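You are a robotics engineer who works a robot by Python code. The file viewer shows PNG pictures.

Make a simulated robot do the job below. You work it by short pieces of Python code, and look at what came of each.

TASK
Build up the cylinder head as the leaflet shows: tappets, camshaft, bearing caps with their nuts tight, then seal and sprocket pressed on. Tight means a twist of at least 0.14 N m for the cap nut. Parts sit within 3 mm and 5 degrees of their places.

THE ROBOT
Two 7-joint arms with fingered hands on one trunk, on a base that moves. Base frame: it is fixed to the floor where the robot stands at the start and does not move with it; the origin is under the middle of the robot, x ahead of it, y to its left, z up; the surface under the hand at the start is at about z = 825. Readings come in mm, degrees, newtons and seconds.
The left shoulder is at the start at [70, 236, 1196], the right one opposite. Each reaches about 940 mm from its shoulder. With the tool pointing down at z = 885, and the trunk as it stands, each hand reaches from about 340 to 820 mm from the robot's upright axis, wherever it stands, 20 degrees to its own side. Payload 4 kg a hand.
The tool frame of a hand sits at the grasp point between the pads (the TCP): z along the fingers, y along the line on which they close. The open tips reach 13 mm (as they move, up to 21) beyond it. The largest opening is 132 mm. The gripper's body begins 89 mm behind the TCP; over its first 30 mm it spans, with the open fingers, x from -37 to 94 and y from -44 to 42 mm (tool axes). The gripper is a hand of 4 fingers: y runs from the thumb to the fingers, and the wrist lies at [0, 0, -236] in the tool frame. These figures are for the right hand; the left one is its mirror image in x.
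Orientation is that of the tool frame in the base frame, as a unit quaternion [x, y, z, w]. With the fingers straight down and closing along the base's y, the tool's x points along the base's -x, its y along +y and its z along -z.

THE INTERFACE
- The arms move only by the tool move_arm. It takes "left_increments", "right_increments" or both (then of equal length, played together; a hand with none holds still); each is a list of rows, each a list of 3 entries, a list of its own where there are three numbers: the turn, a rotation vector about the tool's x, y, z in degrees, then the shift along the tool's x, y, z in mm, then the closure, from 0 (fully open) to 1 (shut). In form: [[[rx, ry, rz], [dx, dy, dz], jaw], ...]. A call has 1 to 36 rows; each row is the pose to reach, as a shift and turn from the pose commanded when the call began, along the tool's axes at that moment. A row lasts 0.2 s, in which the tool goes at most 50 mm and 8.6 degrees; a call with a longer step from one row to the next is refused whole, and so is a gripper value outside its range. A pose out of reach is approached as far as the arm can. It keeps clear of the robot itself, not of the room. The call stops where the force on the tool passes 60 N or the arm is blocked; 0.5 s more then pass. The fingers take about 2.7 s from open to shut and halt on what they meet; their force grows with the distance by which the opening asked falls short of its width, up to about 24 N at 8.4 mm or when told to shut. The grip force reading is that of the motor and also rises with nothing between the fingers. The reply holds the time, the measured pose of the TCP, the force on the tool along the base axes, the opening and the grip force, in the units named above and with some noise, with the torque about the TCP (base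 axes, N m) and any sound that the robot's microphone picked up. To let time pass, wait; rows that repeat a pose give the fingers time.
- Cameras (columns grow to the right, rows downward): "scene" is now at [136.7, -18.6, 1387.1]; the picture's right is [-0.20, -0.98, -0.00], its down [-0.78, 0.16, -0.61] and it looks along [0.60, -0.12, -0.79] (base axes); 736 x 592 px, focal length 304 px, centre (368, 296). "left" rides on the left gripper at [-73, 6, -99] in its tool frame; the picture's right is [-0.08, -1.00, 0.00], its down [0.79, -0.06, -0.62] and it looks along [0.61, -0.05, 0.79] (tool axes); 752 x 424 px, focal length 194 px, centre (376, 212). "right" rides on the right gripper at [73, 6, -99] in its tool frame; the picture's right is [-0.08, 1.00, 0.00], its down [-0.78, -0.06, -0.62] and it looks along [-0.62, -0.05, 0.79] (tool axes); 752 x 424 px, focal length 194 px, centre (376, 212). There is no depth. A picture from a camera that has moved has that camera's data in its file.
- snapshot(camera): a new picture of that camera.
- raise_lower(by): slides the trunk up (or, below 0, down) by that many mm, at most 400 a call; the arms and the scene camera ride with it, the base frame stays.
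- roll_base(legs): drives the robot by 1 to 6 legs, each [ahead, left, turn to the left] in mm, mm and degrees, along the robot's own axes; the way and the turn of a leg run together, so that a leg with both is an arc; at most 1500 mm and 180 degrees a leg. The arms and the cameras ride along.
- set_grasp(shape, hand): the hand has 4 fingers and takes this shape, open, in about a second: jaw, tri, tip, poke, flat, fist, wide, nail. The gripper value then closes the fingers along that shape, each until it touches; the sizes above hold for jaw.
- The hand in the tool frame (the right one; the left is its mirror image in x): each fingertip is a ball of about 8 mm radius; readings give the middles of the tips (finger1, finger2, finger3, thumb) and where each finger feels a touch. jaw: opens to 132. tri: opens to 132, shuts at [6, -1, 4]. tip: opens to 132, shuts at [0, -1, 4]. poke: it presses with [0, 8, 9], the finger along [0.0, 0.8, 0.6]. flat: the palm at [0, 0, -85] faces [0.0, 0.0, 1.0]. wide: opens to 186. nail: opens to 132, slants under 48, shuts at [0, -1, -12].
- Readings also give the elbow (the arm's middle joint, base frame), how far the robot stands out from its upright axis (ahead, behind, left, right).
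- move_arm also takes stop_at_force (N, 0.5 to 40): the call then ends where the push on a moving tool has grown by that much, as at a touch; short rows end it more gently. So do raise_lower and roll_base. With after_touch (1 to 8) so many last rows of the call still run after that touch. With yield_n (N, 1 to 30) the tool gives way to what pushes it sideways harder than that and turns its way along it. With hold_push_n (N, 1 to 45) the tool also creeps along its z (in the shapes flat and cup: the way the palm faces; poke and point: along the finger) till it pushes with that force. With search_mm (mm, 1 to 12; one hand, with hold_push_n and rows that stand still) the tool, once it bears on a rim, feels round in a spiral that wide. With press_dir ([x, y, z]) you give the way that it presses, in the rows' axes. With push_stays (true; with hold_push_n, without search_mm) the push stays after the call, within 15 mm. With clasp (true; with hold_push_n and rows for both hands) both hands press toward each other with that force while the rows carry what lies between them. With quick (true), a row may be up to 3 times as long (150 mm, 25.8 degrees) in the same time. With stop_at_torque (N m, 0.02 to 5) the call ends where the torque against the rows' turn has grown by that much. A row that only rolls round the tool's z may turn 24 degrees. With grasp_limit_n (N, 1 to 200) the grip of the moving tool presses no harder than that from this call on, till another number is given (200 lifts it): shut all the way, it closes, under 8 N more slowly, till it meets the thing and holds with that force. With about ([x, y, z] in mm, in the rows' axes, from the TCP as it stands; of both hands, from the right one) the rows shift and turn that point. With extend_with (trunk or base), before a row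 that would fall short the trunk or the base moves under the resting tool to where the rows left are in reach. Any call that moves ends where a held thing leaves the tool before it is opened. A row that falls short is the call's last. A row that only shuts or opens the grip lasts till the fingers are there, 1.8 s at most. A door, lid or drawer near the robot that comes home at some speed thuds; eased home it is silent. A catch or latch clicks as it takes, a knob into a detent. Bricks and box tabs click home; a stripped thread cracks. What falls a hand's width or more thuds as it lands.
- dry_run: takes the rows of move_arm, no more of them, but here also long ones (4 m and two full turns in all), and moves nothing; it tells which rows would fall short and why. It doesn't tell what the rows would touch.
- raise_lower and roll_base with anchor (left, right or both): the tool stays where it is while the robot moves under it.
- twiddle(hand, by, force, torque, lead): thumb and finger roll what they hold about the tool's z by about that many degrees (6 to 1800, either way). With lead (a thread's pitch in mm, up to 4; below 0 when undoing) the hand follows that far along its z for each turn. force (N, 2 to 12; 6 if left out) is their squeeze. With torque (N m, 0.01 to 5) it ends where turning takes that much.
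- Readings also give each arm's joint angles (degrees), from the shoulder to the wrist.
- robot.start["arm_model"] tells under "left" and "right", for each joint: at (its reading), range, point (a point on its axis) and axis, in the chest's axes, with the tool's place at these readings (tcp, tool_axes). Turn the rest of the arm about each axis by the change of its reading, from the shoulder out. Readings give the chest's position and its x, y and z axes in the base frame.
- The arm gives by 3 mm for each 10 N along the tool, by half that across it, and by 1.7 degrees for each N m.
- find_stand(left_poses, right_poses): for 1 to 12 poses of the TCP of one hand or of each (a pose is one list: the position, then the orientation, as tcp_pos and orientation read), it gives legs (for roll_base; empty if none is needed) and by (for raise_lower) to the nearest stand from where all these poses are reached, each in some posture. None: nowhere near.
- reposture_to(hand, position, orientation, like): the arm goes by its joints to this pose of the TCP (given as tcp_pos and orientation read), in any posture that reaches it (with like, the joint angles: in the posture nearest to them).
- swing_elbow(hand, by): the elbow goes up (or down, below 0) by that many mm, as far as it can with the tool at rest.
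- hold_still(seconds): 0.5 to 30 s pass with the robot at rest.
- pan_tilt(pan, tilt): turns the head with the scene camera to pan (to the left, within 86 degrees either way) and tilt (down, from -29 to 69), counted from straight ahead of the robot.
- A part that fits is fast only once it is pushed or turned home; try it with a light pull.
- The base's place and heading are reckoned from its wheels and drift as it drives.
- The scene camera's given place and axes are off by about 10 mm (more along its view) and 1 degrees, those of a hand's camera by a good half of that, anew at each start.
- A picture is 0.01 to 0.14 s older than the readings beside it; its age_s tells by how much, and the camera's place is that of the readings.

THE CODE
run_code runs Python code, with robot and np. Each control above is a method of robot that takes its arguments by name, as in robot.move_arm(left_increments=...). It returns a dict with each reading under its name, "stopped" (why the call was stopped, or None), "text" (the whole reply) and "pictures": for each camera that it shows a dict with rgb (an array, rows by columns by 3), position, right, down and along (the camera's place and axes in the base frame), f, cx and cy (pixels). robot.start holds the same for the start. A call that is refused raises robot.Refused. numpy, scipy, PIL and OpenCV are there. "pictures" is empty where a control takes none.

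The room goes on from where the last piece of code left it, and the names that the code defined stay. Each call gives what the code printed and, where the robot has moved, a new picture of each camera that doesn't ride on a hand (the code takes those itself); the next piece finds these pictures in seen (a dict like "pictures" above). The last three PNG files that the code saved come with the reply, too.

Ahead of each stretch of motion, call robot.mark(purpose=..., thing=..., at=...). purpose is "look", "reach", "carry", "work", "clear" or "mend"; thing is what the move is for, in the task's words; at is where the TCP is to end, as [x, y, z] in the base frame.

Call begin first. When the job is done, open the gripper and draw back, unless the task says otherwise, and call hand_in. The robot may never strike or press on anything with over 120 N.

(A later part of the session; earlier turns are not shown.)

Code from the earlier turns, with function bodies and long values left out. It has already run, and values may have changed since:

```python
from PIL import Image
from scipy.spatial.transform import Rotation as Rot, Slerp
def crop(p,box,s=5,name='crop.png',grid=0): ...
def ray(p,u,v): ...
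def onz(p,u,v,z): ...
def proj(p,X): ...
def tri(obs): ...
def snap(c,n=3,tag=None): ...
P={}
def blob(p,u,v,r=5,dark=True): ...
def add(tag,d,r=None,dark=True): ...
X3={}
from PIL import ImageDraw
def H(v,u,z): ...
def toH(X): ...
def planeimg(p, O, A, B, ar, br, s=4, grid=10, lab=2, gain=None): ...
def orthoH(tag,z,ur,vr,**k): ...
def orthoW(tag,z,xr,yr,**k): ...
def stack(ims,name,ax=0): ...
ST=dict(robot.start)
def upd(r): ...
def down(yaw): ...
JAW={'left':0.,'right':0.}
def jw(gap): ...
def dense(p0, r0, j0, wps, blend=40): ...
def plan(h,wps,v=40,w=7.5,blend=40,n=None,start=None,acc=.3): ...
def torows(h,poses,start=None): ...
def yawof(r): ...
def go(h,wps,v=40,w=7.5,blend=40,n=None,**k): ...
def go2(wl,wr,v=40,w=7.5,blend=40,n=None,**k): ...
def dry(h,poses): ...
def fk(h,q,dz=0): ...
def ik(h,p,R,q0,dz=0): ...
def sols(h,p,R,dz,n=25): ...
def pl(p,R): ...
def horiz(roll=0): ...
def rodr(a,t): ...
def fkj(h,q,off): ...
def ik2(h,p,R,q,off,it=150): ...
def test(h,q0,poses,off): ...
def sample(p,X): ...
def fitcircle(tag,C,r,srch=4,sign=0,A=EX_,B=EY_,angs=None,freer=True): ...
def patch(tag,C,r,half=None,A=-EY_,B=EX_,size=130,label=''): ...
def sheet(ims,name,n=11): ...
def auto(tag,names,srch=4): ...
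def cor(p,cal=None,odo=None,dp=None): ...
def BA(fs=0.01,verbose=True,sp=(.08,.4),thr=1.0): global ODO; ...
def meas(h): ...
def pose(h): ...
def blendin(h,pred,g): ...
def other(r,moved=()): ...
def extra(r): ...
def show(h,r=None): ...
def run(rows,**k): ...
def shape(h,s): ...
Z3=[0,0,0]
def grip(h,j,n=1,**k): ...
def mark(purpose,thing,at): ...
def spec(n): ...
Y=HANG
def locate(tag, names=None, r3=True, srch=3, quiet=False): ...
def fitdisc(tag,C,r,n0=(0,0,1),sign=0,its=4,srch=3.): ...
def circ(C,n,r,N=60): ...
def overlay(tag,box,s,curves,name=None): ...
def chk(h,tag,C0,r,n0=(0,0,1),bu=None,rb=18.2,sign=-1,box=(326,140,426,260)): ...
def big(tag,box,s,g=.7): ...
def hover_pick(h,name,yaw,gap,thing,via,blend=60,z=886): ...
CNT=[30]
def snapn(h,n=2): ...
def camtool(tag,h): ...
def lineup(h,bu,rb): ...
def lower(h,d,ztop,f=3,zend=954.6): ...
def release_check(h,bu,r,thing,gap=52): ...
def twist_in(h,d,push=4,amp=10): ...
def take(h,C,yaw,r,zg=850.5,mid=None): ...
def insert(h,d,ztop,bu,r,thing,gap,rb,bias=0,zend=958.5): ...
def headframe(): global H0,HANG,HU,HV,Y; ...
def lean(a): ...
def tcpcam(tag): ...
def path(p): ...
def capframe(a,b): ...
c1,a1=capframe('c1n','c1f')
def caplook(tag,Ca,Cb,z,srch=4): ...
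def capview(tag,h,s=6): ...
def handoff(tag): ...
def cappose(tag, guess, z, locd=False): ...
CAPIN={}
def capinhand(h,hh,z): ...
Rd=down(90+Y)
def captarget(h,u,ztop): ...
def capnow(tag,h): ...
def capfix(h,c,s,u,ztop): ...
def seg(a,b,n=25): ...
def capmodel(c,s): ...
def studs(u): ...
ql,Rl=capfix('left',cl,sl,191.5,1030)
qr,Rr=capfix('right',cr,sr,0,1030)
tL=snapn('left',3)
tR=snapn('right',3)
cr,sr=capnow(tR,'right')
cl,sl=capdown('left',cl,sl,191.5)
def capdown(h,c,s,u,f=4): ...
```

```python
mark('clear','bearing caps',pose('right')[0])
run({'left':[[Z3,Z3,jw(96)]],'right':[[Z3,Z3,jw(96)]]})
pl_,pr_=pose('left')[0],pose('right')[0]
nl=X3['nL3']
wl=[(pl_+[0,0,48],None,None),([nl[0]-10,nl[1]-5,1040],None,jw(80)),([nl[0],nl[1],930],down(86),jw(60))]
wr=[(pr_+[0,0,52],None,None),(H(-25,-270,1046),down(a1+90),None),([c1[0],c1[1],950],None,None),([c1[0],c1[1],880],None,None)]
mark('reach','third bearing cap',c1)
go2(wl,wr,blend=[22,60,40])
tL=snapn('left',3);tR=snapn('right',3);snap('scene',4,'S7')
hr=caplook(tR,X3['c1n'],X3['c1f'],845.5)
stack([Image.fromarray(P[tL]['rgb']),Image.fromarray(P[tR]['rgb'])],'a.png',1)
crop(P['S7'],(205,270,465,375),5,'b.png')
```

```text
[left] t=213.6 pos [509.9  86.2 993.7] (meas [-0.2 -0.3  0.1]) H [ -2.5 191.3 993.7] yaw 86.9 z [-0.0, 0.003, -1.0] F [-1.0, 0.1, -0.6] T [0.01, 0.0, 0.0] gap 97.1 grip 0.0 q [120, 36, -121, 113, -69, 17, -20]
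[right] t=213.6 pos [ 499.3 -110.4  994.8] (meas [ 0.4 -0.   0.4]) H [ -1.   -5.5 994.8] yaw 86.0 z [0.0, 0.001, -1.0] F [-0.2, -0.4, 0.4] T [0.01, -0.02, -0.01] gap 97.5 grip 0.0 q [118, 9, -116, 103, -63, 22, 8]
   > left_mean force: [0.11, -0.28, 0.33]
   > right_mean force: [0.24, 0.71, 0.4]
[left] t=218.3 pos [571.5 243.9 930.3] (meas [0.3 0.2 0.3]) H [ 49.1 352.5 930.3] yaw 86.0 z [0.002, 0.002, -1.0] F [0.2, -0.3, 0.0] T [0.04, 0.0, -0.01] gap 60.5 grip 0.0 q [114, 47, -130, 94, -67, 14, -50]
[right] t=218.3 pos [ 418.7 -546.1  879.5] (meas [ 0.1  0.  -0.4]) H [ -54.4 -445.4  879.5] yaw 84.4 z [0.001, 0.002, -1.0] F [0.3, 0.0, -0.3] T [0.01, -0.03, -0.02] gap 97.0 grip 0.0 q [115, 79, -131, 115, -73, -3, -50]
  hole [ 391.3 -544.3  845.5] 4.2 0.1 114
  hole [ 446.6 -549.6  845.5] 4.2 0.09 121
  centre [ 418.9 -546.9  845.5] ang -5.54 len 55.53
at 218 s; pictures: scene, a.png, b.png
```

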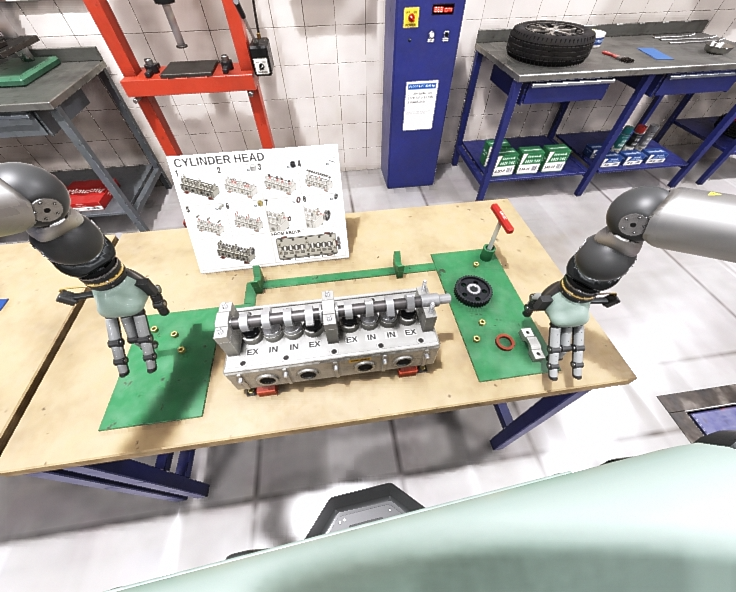

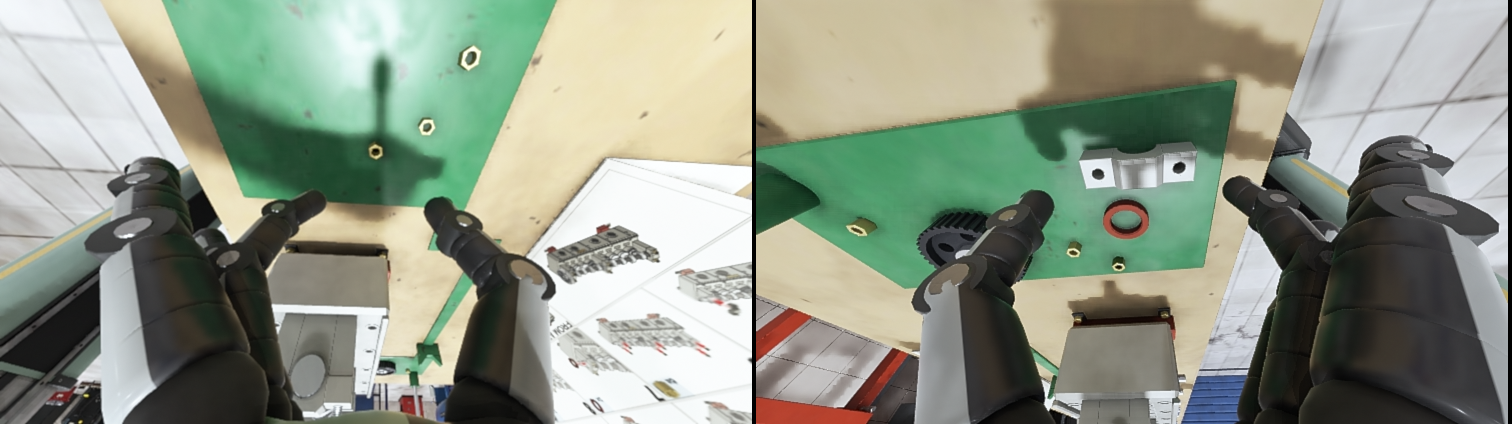

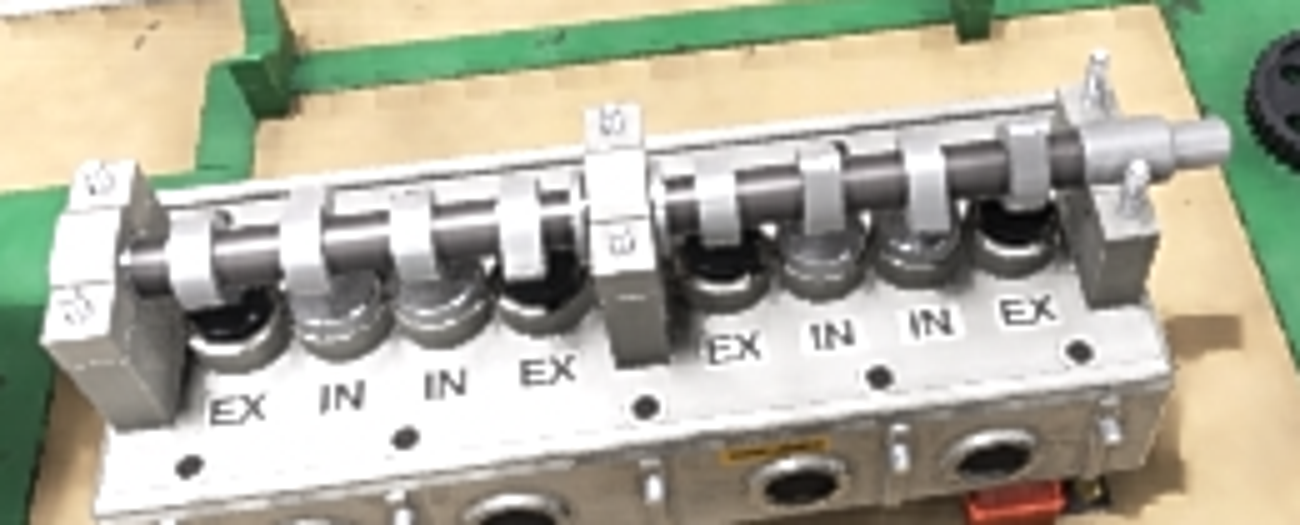

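```python
tLn=tL;tRs=tR
cr=(hr[0]+hr[1])/2;ar=np.degrees(np.arctan2(*(hr[1]-hr[0])[1::-1]));RR=down(ar+90)
qr=cr+RR.apply([0,1.0,0])+handoff(tR)*[1,1,0];qr[2]=843.5
go('right',[(qr,RR,None)],v=13,stop_at_force=4)
tR=snapn('right',2);hr=caplook(tR,*hr,845.5);o=pose('right')[1].inv().apply((hr[0]+hr[1])/2-tcpcam(tR));print(o)
assert abs(o[0])<4 and abs(o[1])<5
grip('right',1.0,2,grasp_limit_n=16)
tR,hr=capinhand('right',hr,845.5)
p=pose('right')[0];tr=captarget('right',-191.5,1030)
mark('carry','third bearing cap',captarget('right',-191.5,998))
go('right',[(p+[0,0,80],None,None),(H(-15,-275,1052),Rd,None),(tr+[0,0,22],Rd,None),(tr+[0,0,2],Rd,None)],blend=[40,40,12],v=38)
tR=snapn('right',3);locate(tR);cr,sr=capnow(tR,'right')
overlay(tR,(291,130,461,250),7,capmodel(cr,sr)+[studs(-191.5)],'a.png')
```

```text
[right] t=220.2 pos [ 416.5 -545.7  842.4] (meas [ 0.2  0.  -1.1]) H [ -56.7 -445.1  842.4] yaw 84.4 z [0.001, 0.002, -1.0] F [-0.2, 0.3, -0.2] T [-0.03, 0.04, 0.0] gap 97.0 grip 0.0 q [107, 78, -128, 114, -68, -6, -51]
  hole [ 391.2 -542.5  845.5] 4.15 0.13 54
  hole [ 446.8 -547.8  845.5] 4.31 0.14 92
  centre [ 419.  -545.1  845.5] ang -5.51 len 55.78
[ 1.1 -1.4 -4.3]
[right] t=222.3 pos [ 416.6 -545.7  841.7] (meas [ 0.   0.1 -0.6]) H [ -56.6 -445.1  841.7] yaw 84.4 z [0.001, 0.003, -1.0] F [-0.2, 0.2, -0.9] T [0.02, -0.01, 0.0] gap 71.0 grip 16.0 q [107, 78, -128, 114, -68, -6, -51]
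   > left_mean force: [0.14, 0.11, -0.04]
   > right_mean force: [-0.17, 0.26, 0.03]
   > right_touch: [-, [-0.1, 36.0, 5.3], -, [0.6, -42.0, 2.6]]
right holes in tool [array([ 1.1, 25.5, -4.1]), array([  1. , -30.5,  -4. ])] [0.15, 0.12] z 845.2
[right] t=226.2 pos [ 485.8 -294.3 1028. ] (meas [-0.5  0.5  0. ]) H [  -3.1 -190.  1028. ] yaw 86.6 z [-0.0, -0.001, -1.0] F [-0.2, 0.1, -0.4] T [0.02, -0.01, -0.01] gap 79.8 grip 16.1 q [125, 38, -118, 119, -72, 20, -9]
   > right_touch: [-, [-0.5, 35.4, 5.2], -, [-0.2, -42.0, 4.3]]
locate R106 ['F5', 'N3', 'N4', 'N5'] shift [-0.7 -1.4 -0.1] rot [-0.0, 0.03, 0.07] rms 0.15
right cap centre [  -0.4 -190.1 1032.3] skew 0.94 expected [   0.  -190.1 1031.8] [0.14, 0.11]
at 226 s; pictures: scene, a.png
```

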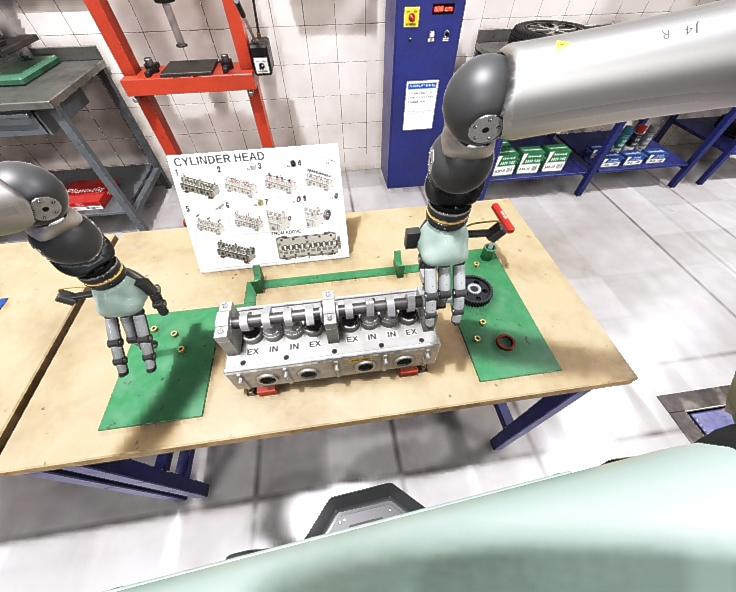

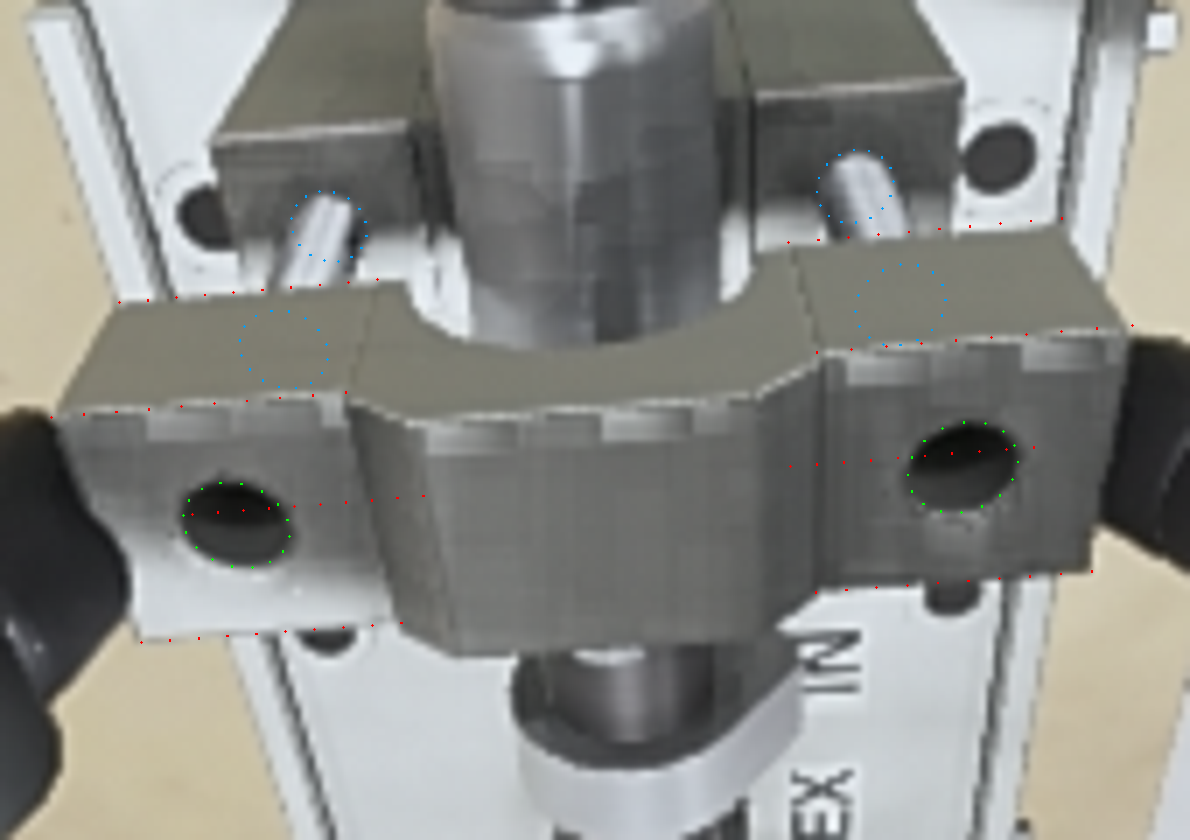

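```python
c=capdown('right',cr,sr*.8,-191.3)
```

```text
[right] t=228.6 pos [ 486.1 -294.7  993.4] (meas [0.  0.8 0.8]) H [  -2.8 -190.3  993.4] yaw 85.8 z [-0.001, -0.003, -1.0] F [0.4, 0.9, 1.7] T [0.0, 0.07, 0.01] gap 79.8 grip 15.7 q [121, 38, -121, 119, -69, 16, -8]
   > right_touch: [-, [0.2, 36.1, 5.3], -, [-0.7, -42.0, 3.3]]
locate R107 ['F3', 'F4', 'N3', 'N4'] shift [ 0.4 -0.6  1.4] rot [-0.09, -0.03, -0.0] rms 0.08
cap centre by the hand [  -0.2 -191.2  997. ]
at 229 s; pictures: scene, a.png
```

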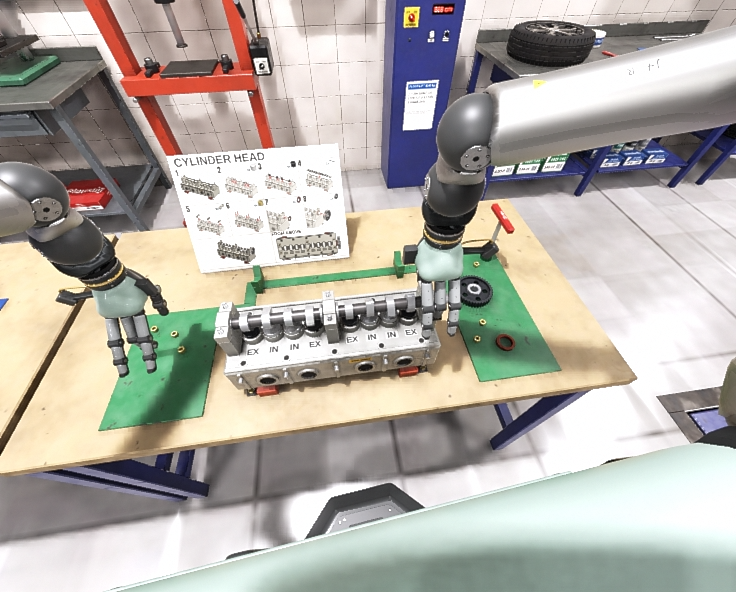

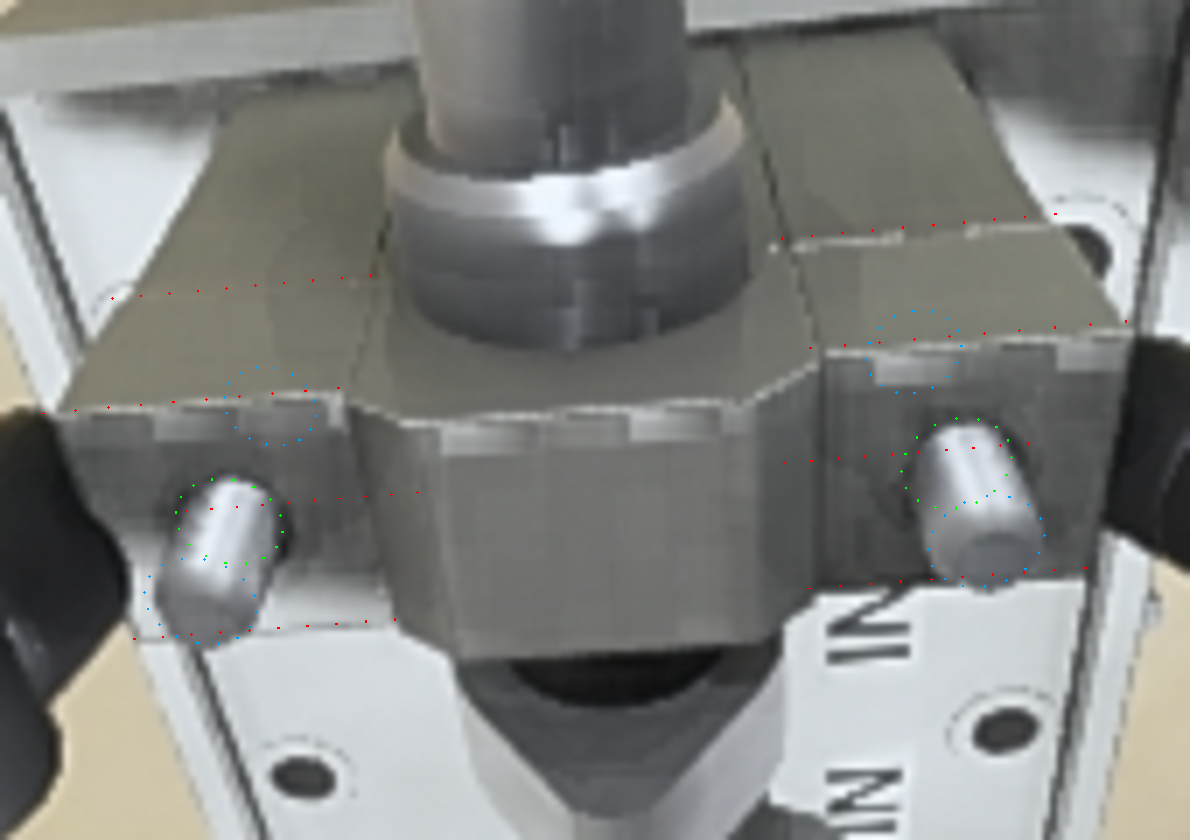

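```python
tRcap=f'R{CNT[0]}'
mark('clear','third bearing cap',pose('right')[0])
grip('right',jw(96))
p=pose('right')[0];n1=X3['nR1']
mark('reach','cap nut',n1)
go('right',[(p+[0,0,48],None,None),([n1[0]+5,n1[1]+10,1040],None,jw(80)),([n1[0],n1[1],935],down(86),jw(60))],blend=[22,50])
tR=snapn('right',3)
ZN=838.3
def nutfit(tag,C,srch=4,z=None):
    C1,rr,e,m=fitcircle(tag,[C[0],C[1],z or ZN],3.9,srch,1)
    c=cor(P[tag]);best=[]
    for a in np.arange(0,60,1.):
        th=np.radians(a+60*np.arange(6));N=np.stack([np.cos(th),np.sin(th),0*th],1);T=np.stack([-np.sin(th),np.cos(th),0*th],1)
        X=C1+N[:,None]*6.5+T[:,None]*np.linspace(-3.2,3.2,7)[None,:,None]
        best.append(np.linalg.norm(sample(c,X-N[:,None]*.6)-sample(c,X+N[:,None]*.6),axis=-1).mean())
    return C1,float(np.argmax(best)),rr,e
X3['nL1']=onz(cor(P[tLn]),471,58,ZN)
NUT={};ims=[]
for n,t in(('nL1',tLn),('nL2',tLn),('nL3',tLn),('nR1',tR),('nR2',tR),('nR3',tRs)):
    C,a,rr,e=nutfit(t,X3[n],6);NUT[n]=(C,a);print(n,C,C-X3[n],'flats at',a,round(rr,2),round(e,2))
    im=patch(t,C,rr,half=14,size=240,label=n);d=ImageDraw.Draw(im);k=240/28
    d.line([(120-k*7.5*np.sin(np.radians(a+30+60*i)),120-k*7.5*np.cos(np.radians(a+30+60*i))) for i in range(7)],fill=(255,0,0));ims.append(im)
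sheet(ims,'a.png')
```

```text
[right] t=230.1 pos [ 486.1 -294.2  993.2] (meas [ 0.1  0.6 -0.2]) H [  -2.7 -189.8  993.2] yaw 85.9 z [-0.001, -0.003, -1.0] F [0.4, -0.1, 0.7] T [0.0, 0.01, 0.01] gap 96.7 grip 0.0 q [121, 38, -121, 119, -69, 16, -8]
   > left_mean force: [0.01, 0.12, 0.31]
   > right_mean force: [-0.06, -0.04, 0.99]
[right] t=233.0 pos [ 458.8 -430.8  934.5] (meas [-0.9 -0.2 -0.4]) H [ -21.6 -327.8  934.5] yaw 85.9 z [-0.0, -0.001, -1.0] F [-0.3, 0.0, -0.4] T [0.0, 0.02, 0.0] gap 60.2 grip 0.0 q [122, 58, -132, 121, -70, 6, -28]
nL1 [642.8 317.3 838.3] [-0.4  0.1  0. ] flats at 1.0 4.12 0.11
nL2 [617.7 267.1 838.3] [-0.5  0.   0.1] flats at 29.0 3.96 0.14
nL3 [570.4 243.6 838.3] [-0.7 -0.1 -0. ] flats at 2.0 3.89 0.13
nR1 [ 460.3 -430.8  838.3] [ 0.5 -0.2  0. ] flats at 7.0 4.19 0.18
nR2 [ 500.5 -462.8  838.3] [0.4 0.3 0.1] flats at 24.0 4.21 0.11
nR3 [ 683.7 -531.3  838.3] [-2.4 -1.4  0.1] flats at 27.0 3.64 0.34
at 233 s; pictures: scene, a.png
```

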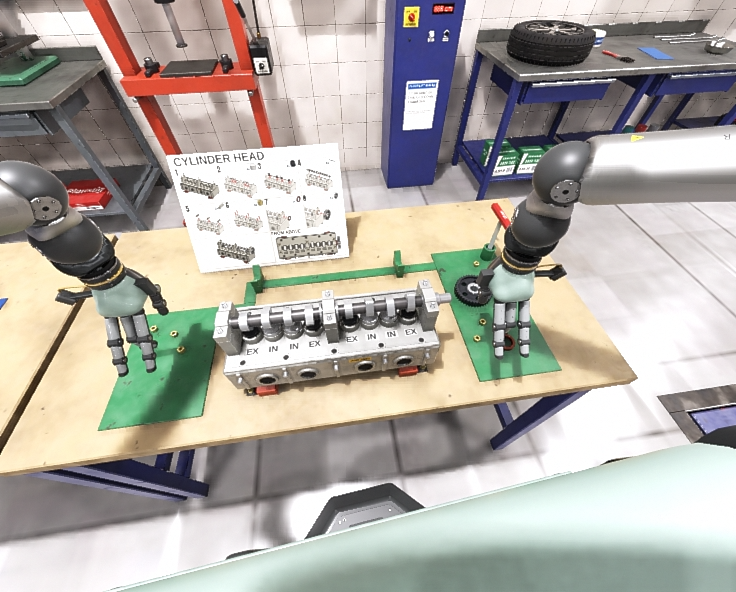

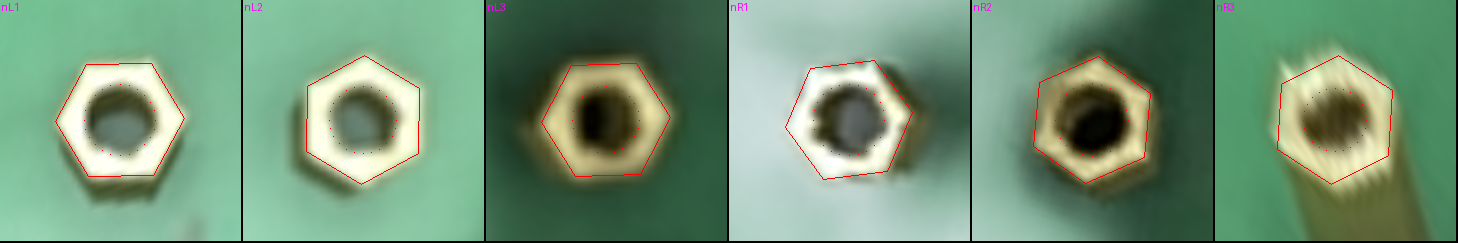

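```python
C,a=NUT['nL3'];yaw=a+30
mark('reach','cap nut',[C[0],C[1],828])
shape('left','nail');print(ST['left_fingertips'])
go('left',[([C[0],C[1],885],down(yaw),jw(26)),([C[0],C[1],862],None,jw(26))],v=20,blend=10)
print(ST['left_fingertips'],ST['left_finger_gap'])
tL=snapn('left',3);crop(P[tL],(176,62,576,362),3,'a.png')
```

```text
[[-22.9, 103.6, -11.4], [-0.1, 72.0, 6.1], [23.2, 101.1, -9.1], [0.3, -72.0, 6.0]]
[left] t=237.4 pos [570.7 243.9 862. ] (meas [ 0.3  0.3 -0.1]) H [ 48.4 352.5 862. ] yaw 32.1 z [-0.001, 0.001, -1.0] F [0.3, 0.2, 0.0] T [0.03, 0.02, 0.05] gap 28.2 grip 2.4 q [104, 47, -128, 90, -62, 9, -105]
[[-23.1, 99.8, -9.6], [0.1, 21.0, -12.0], [23.2, 100.8, -9.6], [0.3, -23.9, -12.9]] 28.2
at 237 s; pictures: scene, a.png
```

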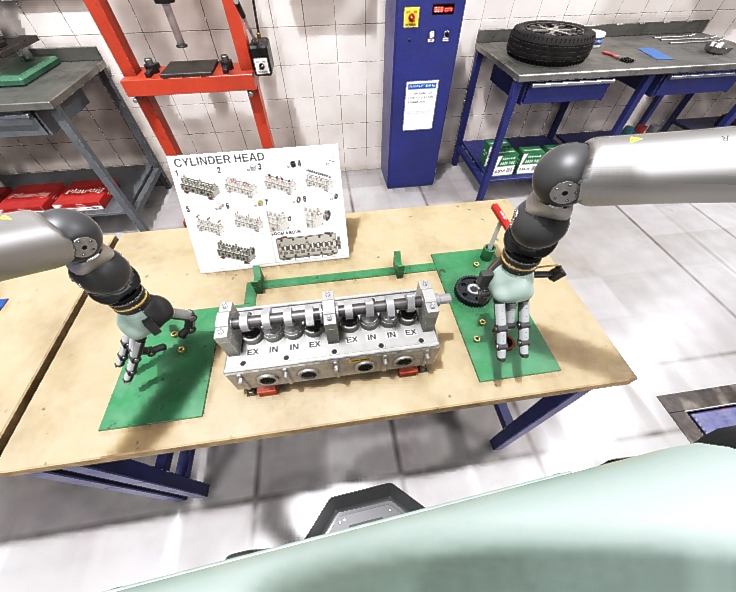

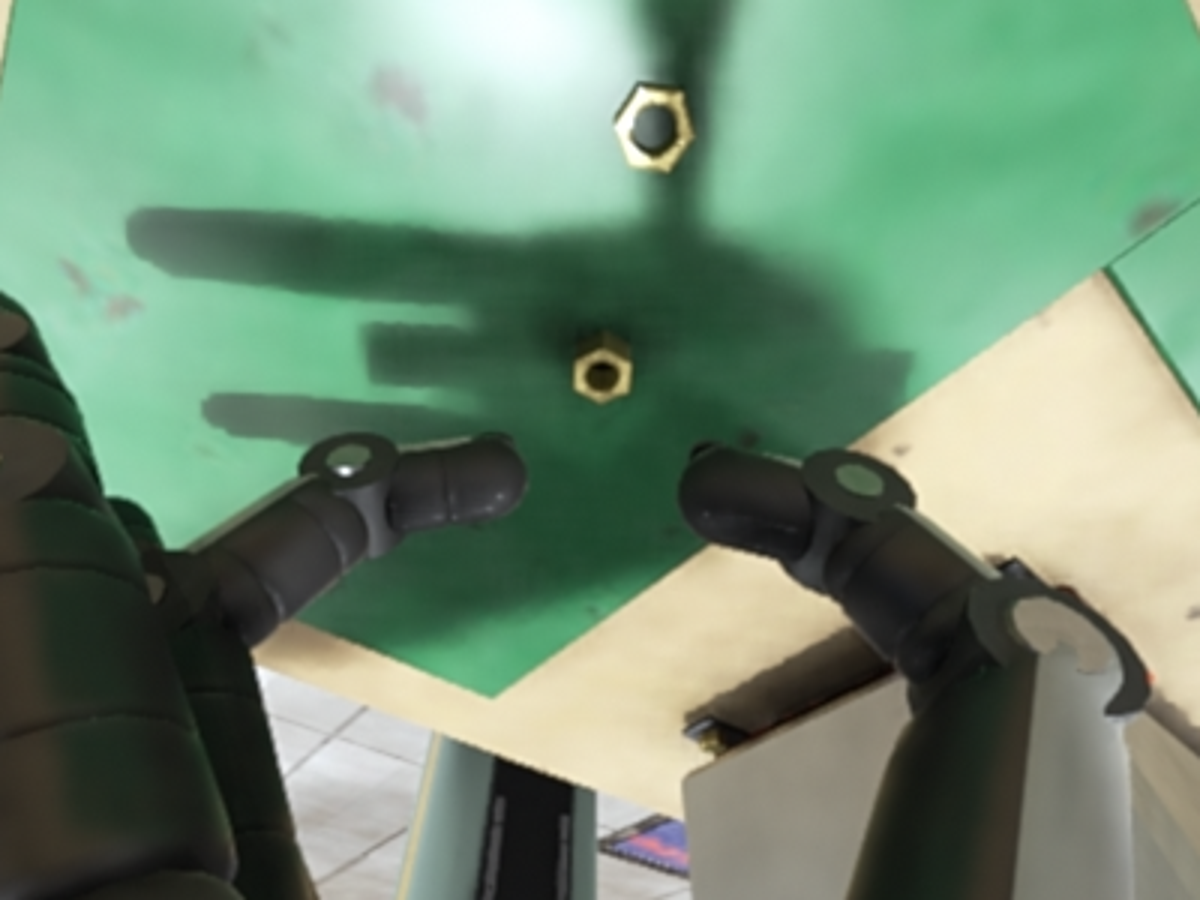

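```python
C,a,rr,e=nutfit(tL,C,3);R=pose('left')[1];print(C,a,R.inv().apply(C-tcpcam(tL)))
q=C+R.apply([0,1.4,0])+handoff(tL)*[1,1,0];q[2]=828
go('left',[(q+[0,0,14],None,None),(q,None,None)],v=12,blend=6,stop_at_force=3)
tL=snapn('left',2);C,a,rr,e=nutfit(tL,C,3);o=R.inv().apply(C-tcpcam(tL));print(o,tcpcam(tL),ST['left_fingertips'],ST.get('left_touch'))
crop(P[tL],(276,132,476,282),6,'a.png')
```

```text
[570.2 242.8 838.3] 4.0 [ 0.7 -0.2 25.3]
[left] t=239.2 pos [570.  244.9 827.9] (meas [ 0.5  0.3 -0.1]) H [ 47.6 353.4 827.9] yaw 32.2 z [-0.002, 0.001, -1.0] F [-0.2, 0.0, -0.5] T [0.03, 0.01, 0.01] gap 26.6 grip 0.0 q [96, 47, -123, 87, -62, 6, -108]
[ 0.4 -1.6 -9.3] [570.8 245.4 829. ] [[-23.1, 99.8, -9.6], [0.1, 22.2, -10.8], [22.9, 101.5, -12.3], [0.0, -23.2, -11.6]] [None, [0.4, 36.7, 4.8], None, [-0.4, -41.0, 4.5]]
at 239 s; pictures: scene, a.png
```

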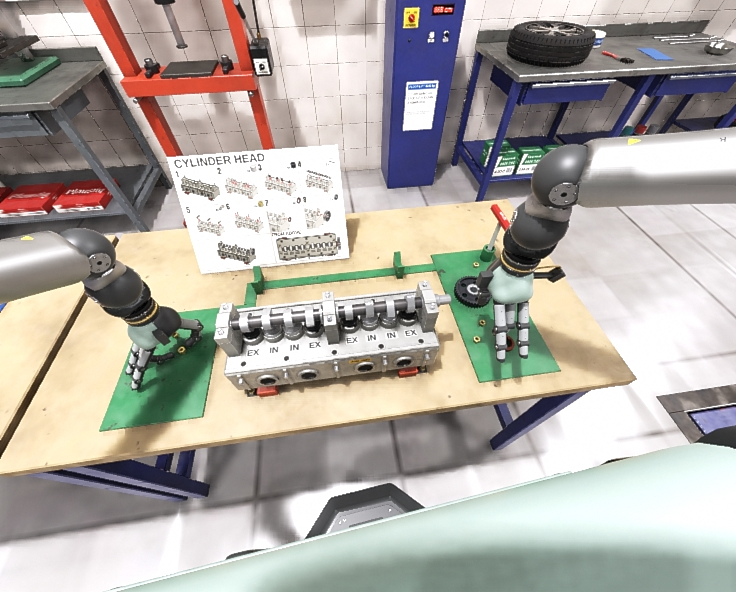

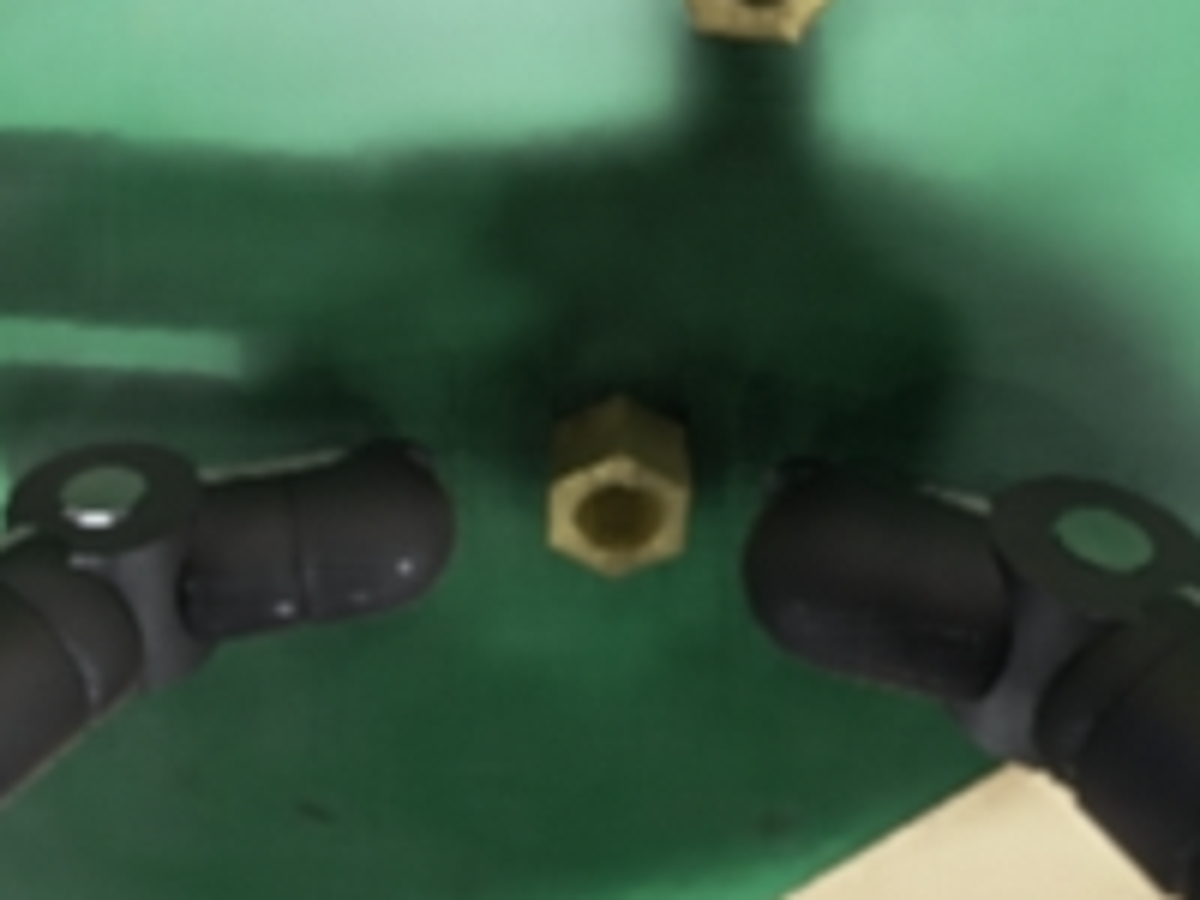

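```python
j=JAW['left']
run({'left':[[Z3,[0,-.8,0],j]]*4},hold_push_n=3)
print(ST['left_fingertips'],ST.get('left_touch'))
run({'left':[[Z3,Z3,1.]]*2},hold_push_n=3,grasp_limit_n=5)
print(ST['left_fingertips'],ST.get('left_touch'))
tL=snapn('left',2);C,a,rr,e=nutfit(tL,C,3);R=pose('left')[1];o=R.inv().apply(C-tcpcam(tL));print(o,a,rr,tcpcam(tL))
crop(P[tL],(276,132,476,282),6,'a.png')
```

```text
[left] t=240.3 pos [569.7 245.7 824.3] (meas [0. 0. 0.]) H [ 47.3 354.2 824.3] yaw 32.3 z [-0.002, 0.001, -1.0] F [-0.1, -0.6, -0.3] T [0.0, 0.04, -0.03] gap 26.6 grip 0.0 q [96, 47, -123, 87, -62, 6, -108]
   > left_mean force: [-0.15, 0.0, 0.06]
   > right_mean force: [-0.01, -0.05, 0.16]
[[-23.1, 99.8, -9.6], [0.1, 22.2, -10.8], [22.9, 101.5, -12.3], [0.0, -23.2, -11.6]] [None, [0.4, 36.7, 4.8], None, [-0.4, -41.0, 4.5]]
[left] t=242.1 pos [569.3 244.5 825. ] (meas [0. 0. 0.]) H [ 46.9 353.  825. ] yaw 32.3 z [-0.01, 0.012, -1.0] F [-0.5, 0.7, 5.5] T [0.37, 0.24, 0.0] gap 10.6 grip 4.8 q [96, 46, -123, 86, -62, 6, -107]
   > left_mean force: [-0.83, 1.43, 4.29]
   > left_touch: [[-22.8, 95.8, 0.8], [1.2, 5.5, -11.2], [22.6, 96.4, -0.3], [-0.3, -9.3, -11.0]]
   > right_mean force: [-0.13, 0.28, -0.42]
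[[-22.9, 95.9, -6.9], [-0.2, 12.4, -10.5], [23.5, 95.6, -6.0], [-0.5, -17.0, -13.1]] [[-22.8, 95.8, 0.8], [1.2, 5.5, -11.2], [22.6, 96.4, -0.3], [-0.3, -9.3, -11.0]]
[ -0.7  -1.2 -15. ] 7.0 4.147507163747378 [569.7 245.4 823.4]
at 242 s; pictures: scene, a.png
```

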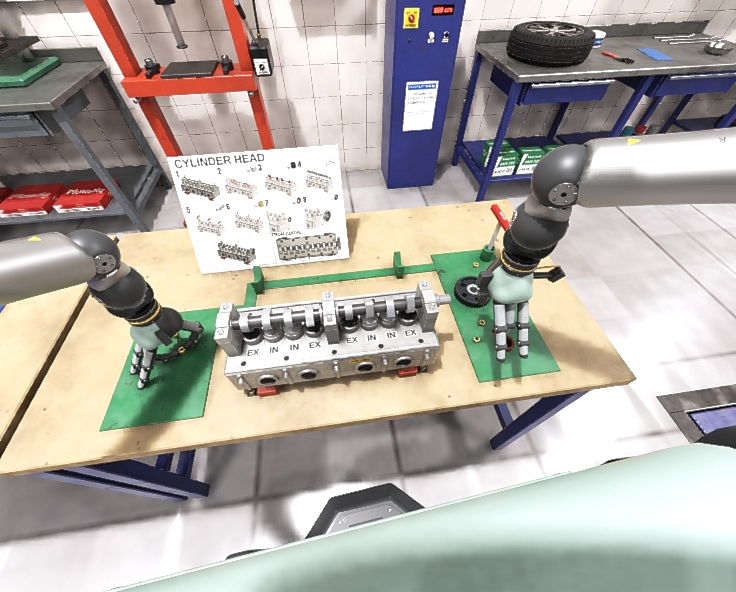

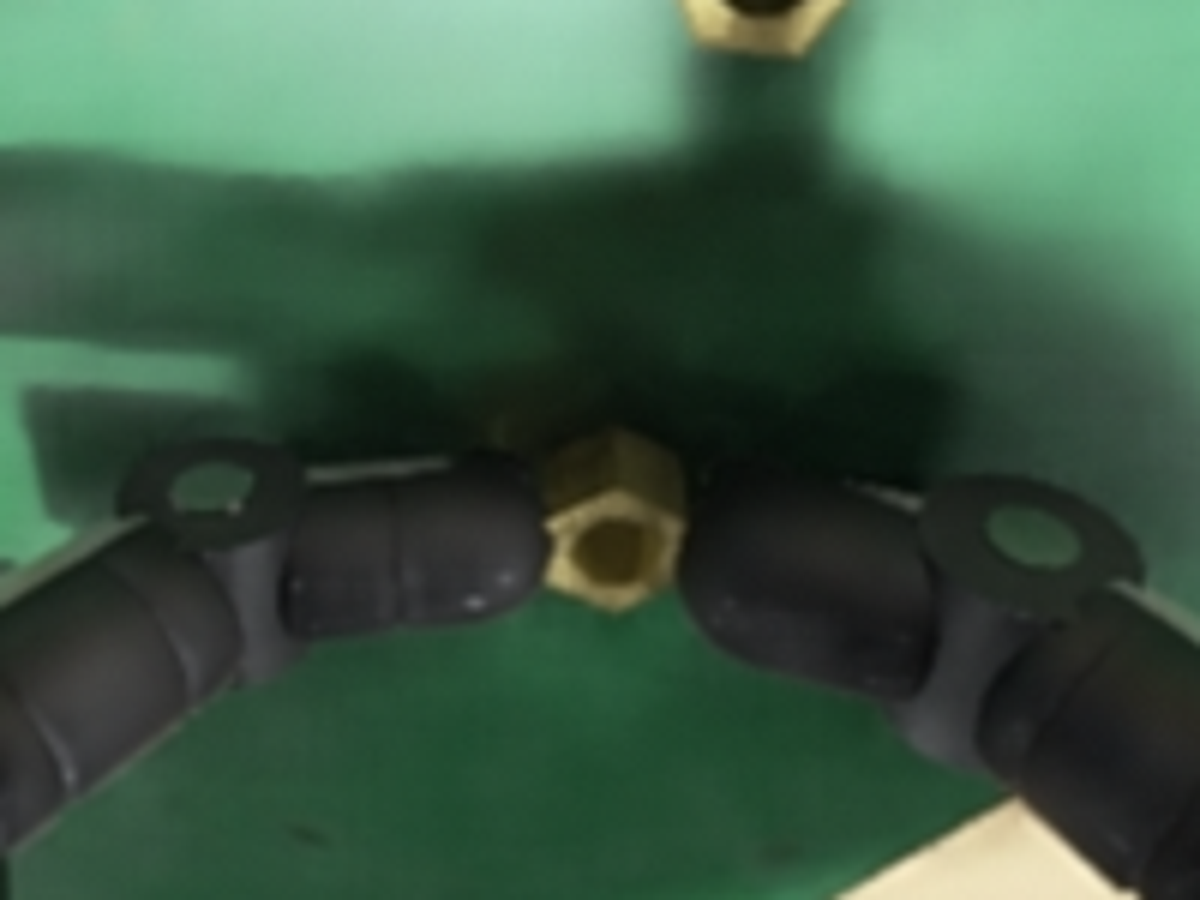

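```python
NIN={}
def nutinhand(h,C):
    tag=snapn(h,3);C,a,rr,e=nutfit(tag,C,3);R=pose(h)[1];c=cor(P[tag])
    NIN[h]=dict(t=R.inv().apply(C-tcpcam(tag)),tag=tag);print('nut top in tool',NIN[h]['t'],round(rr,2),round(e,2));return tag
def nutmodel(C,yaw,n=11.5):
    hx=lambda z:np.concatenate([seg(C+7.5*np.array([np.cos(np.radians(yaw+60*i)),np.sin(np.radians(yaw+60*i)),0])+[0,0,z],C+7.5*np.array([np.cos(np.radians(yaw+60*i+60)),np.sin(np.radians(yaw+60*i+60)),0])+[0,0,z],5) for i in range(6)])
    return [np.concatenate([hx(0),circ(C,(0,0,1),3.9,16)]),hx(-n)]
def nutnow(h,v,u,name='a.png'):
    tag=snapn(h,3);locate(tag);R=pose(h)[1];g=tcpcam(tag)+R.apply(NIN[h]['t'])
    C,a,rr,e=nutfit(tag,g,2.5,z=g[2])
    print(h,'nut top',toH(C),'moved in hand',R.inv().apply(C-g),'r',round(rr,2),round(e,2))
    st=np.concatenate([circ(H(v,u,1008.2),(0,0,1),3,16),circ(H(v,u,997.6),(0,0,1),4.1,16)])
    box=(336,150,416,250) if h=='left' else (340,140,420,240)
    a=overlay(tag,box,8,nutmodel(C,yawof(R))+[st]);b=Image.fromarray(P[NIN[h]['tag']]['rgb']).crop(box).resize(a.size,Image.BICUBIC)
    stack([a,b],name,1);return toH(C),tag
nutinhand('left',C)
def nuttarget(h,v,u,ztop,R): return H(v,u,ztop)-R.apply(NIN[h]['t'])
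p=pose('left')[0];Rn=down(Y)
tg=nuttarget('left',28.2,191.5,1008.2+11.5+14,Rn)
mark('carry','cap nut',tg-[0,0,15])
run({'left':torows('left',[(p+[0,0,z],pose('left')[1],1.) for z in(4,12,20)])})
go('left',[(p+[0,0,120],down(25),None),(H(35,250,1040),Rn,None),(tg+[0,0,14],Rn,None),(tg,Rn,None)],v=30,blend=[40,35,10],grasp_limit_n=7)
c,tL=nutnow('left',28.2,191.5)
print(ST['left_fingertips'])
```

```text
nut top in tool [ -0.7  -1.2 -15. ] 4.15 0.23
[left] t=243.0 pos [569.8 244.9 843.1] (meas [ 0.5  0.4 -1.9]) H [ 47.4 353.4 843.1] yaw 32.2 z [-0.006, 0.006, -1.0] F [0.0, 0.3, 0.1] T [-0.03, -0.02, -0.01] gap 10.6 grip 5.4 q [98, 48, -122, 88, -63, 6, -107]
   > left_touch: [-, [0.8, 5.8, -10.8], -, [-0.1, -9.6, -11.7]]
[left] t=246.2 pos [ 539.8   85.3 1018.5] (meas [-0.3 -0.5 -0.2]) H [  27.3  192.2 1018.5] yaw -3.6 z [0.001, -0.005, -1.0] F [-0.6, 0.0, 0.4] T [0.03, 0.03, -0.01] gap 8.3 grip 7.0 q [120, 35, -119, 107, -72, 20, -115]
   > left_touch: [-, [0.7, 4.3, -9.7], -, [0.6, -9.2, -11.5]]
locate L113 ['F1', 'F2', 'F3', 'F4'] shift [-0.1 -0.4  0.5] rot [-0.01, 0.02, 0.01] rms 0.07
left nut top [  26.2  191.  1033.8] moved in hand [ 0.8 -0.4  0. ] r 4.04 0.19
[[-23.4, 78.7, 3.5], [0.5, 10.8, -11.0], [23.1, 82.1, 3.6], [-0.5, -15.7, -13.5]]
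at 246 s; pictures: scene, a.png
```

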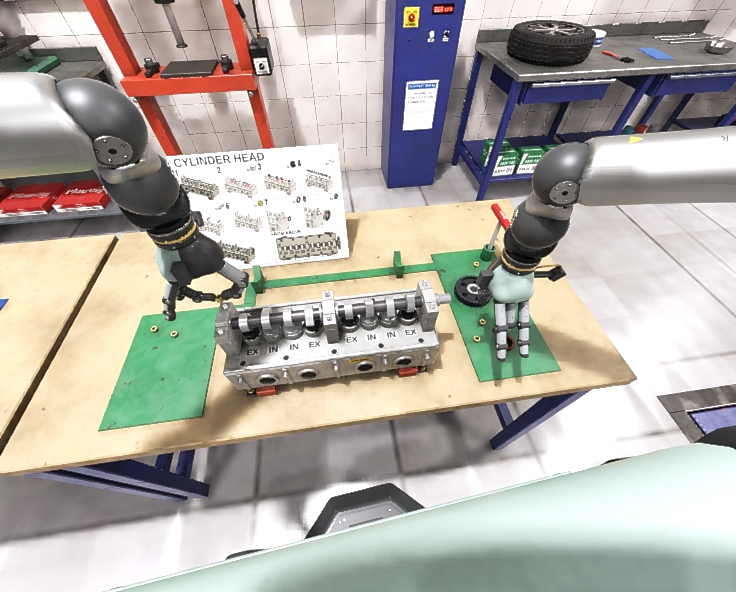

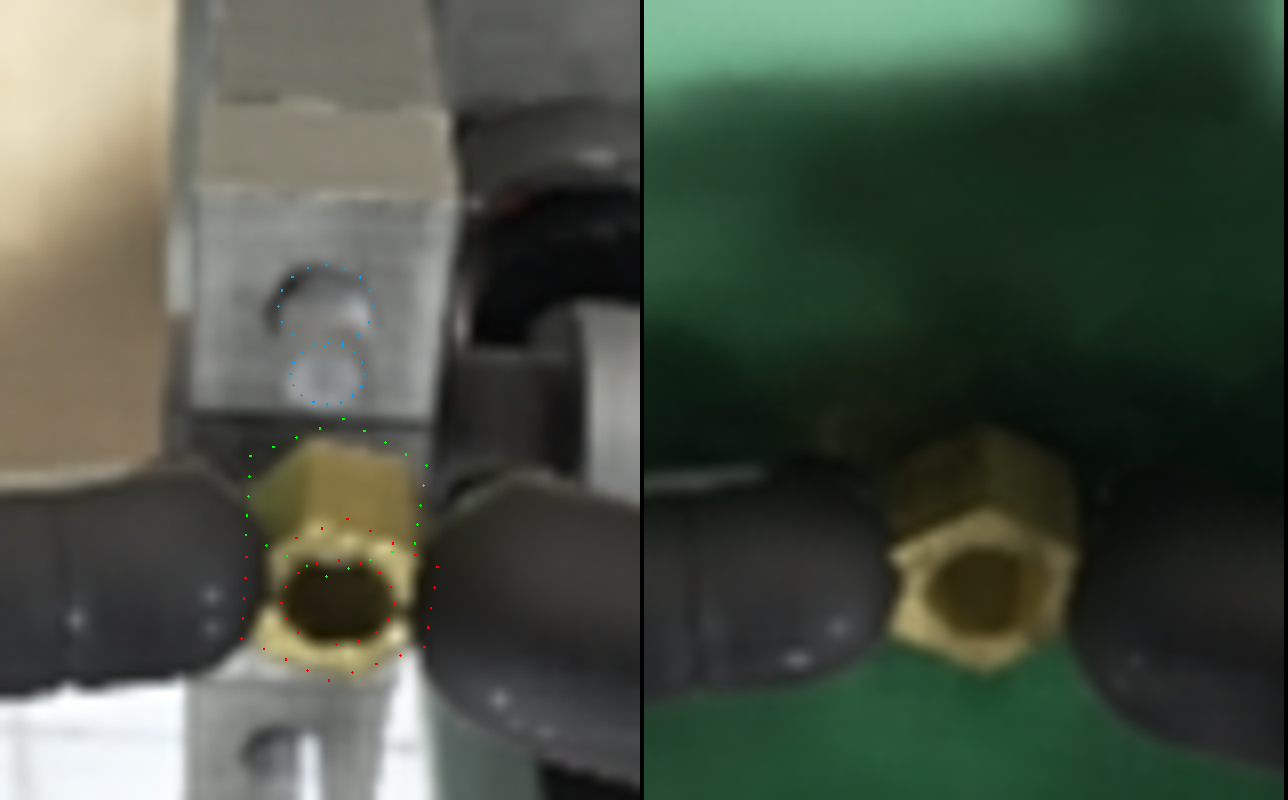

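```python
tL=snapn('left',10);locate(tL)
stack([big(tL,(358,196,398,242),18,1.0),big(NIN['left']['tag'],(358,196,398,242),18,.8)],'a.png',1)
```

```text
locate L114 ['F1', 'F2', 'F3', 'F4'] shift [-0.1 -0.4  0.5] rot [-0.01, 0.02, 0.01] rms 0.07
at 246 s; pictures: a.png
```

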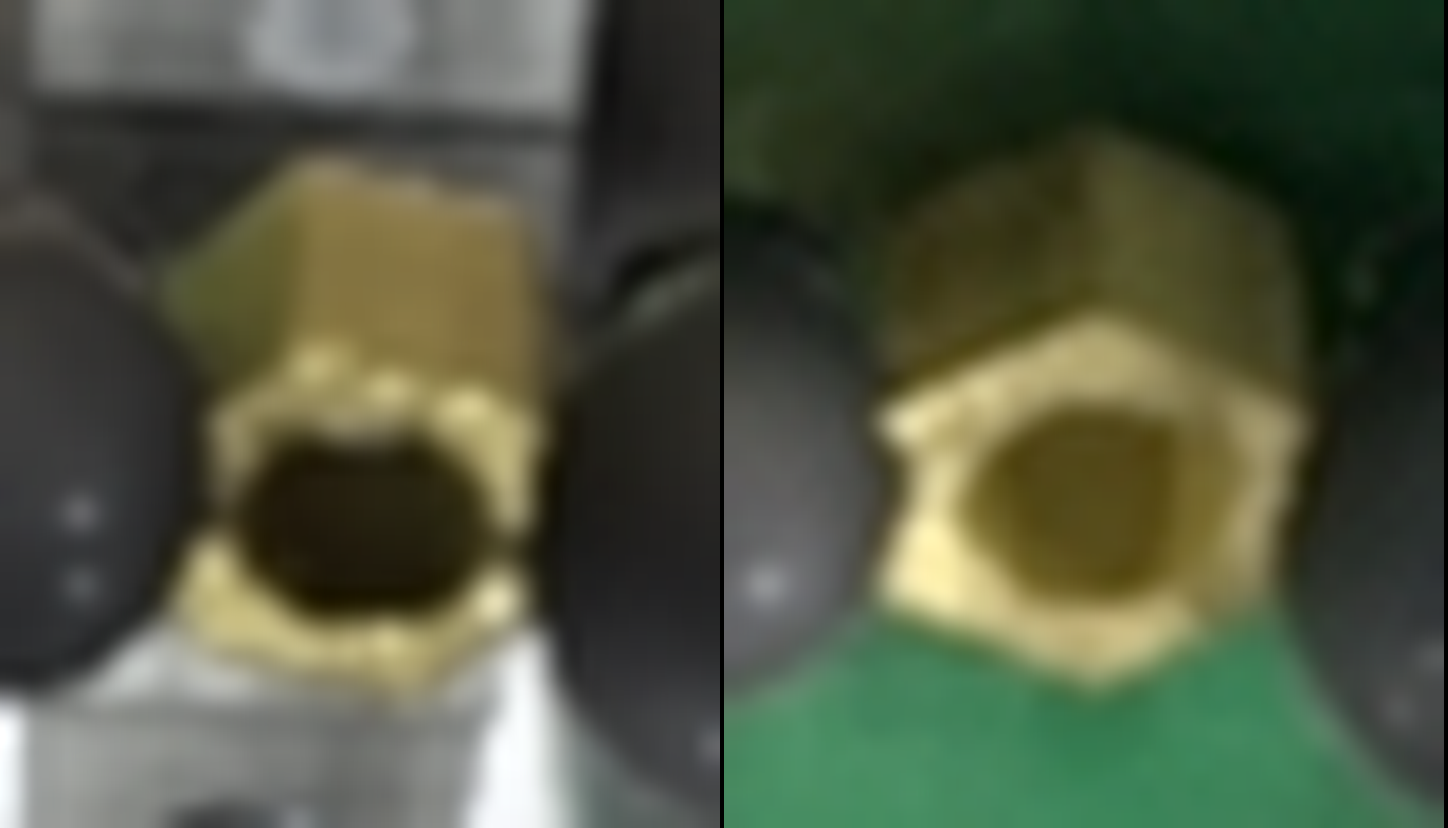

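```python
p,R=pose('left');q=p+H(28.2,191.7,1008.2+11.5+3.5)-H(*c)
go('left',[(q,None,None)],v=6,stop_at_force=2.5)
c,tL=nutnow('left',28.2,191.7)
```

```text
[left] t=247.3 pos [ 541.3   86.6 1008.2] (meas [-0.6  0.8  0.2]) H [  28.7  193.7 1008.2] yaw -3.6 z [0.001, -0.008, -1.0] F [-0.1, 0.4, -0.5] T [0.0, 0.01, -0.01] gap 8.3 grip 7.1 q [119, 35, -119, 106, -71, 19, -116]
   > left_touch: [-, [1.3, 4.8, -9.6], -, [-0.1, -8.5, -11.9]]
locate L115 ['F1', 'F2', 'F3', 'F4'] shift [-0.6 -0.4 -0.5] rot [-0.02, -0.02, 0.02] rms 0.08
left nut top [  28.5  193.2 1023.9] moved in hand [ 0.8  0.1 -0. ] r 4.13 0.18
at 247 s; pictures: scene, a.png
```

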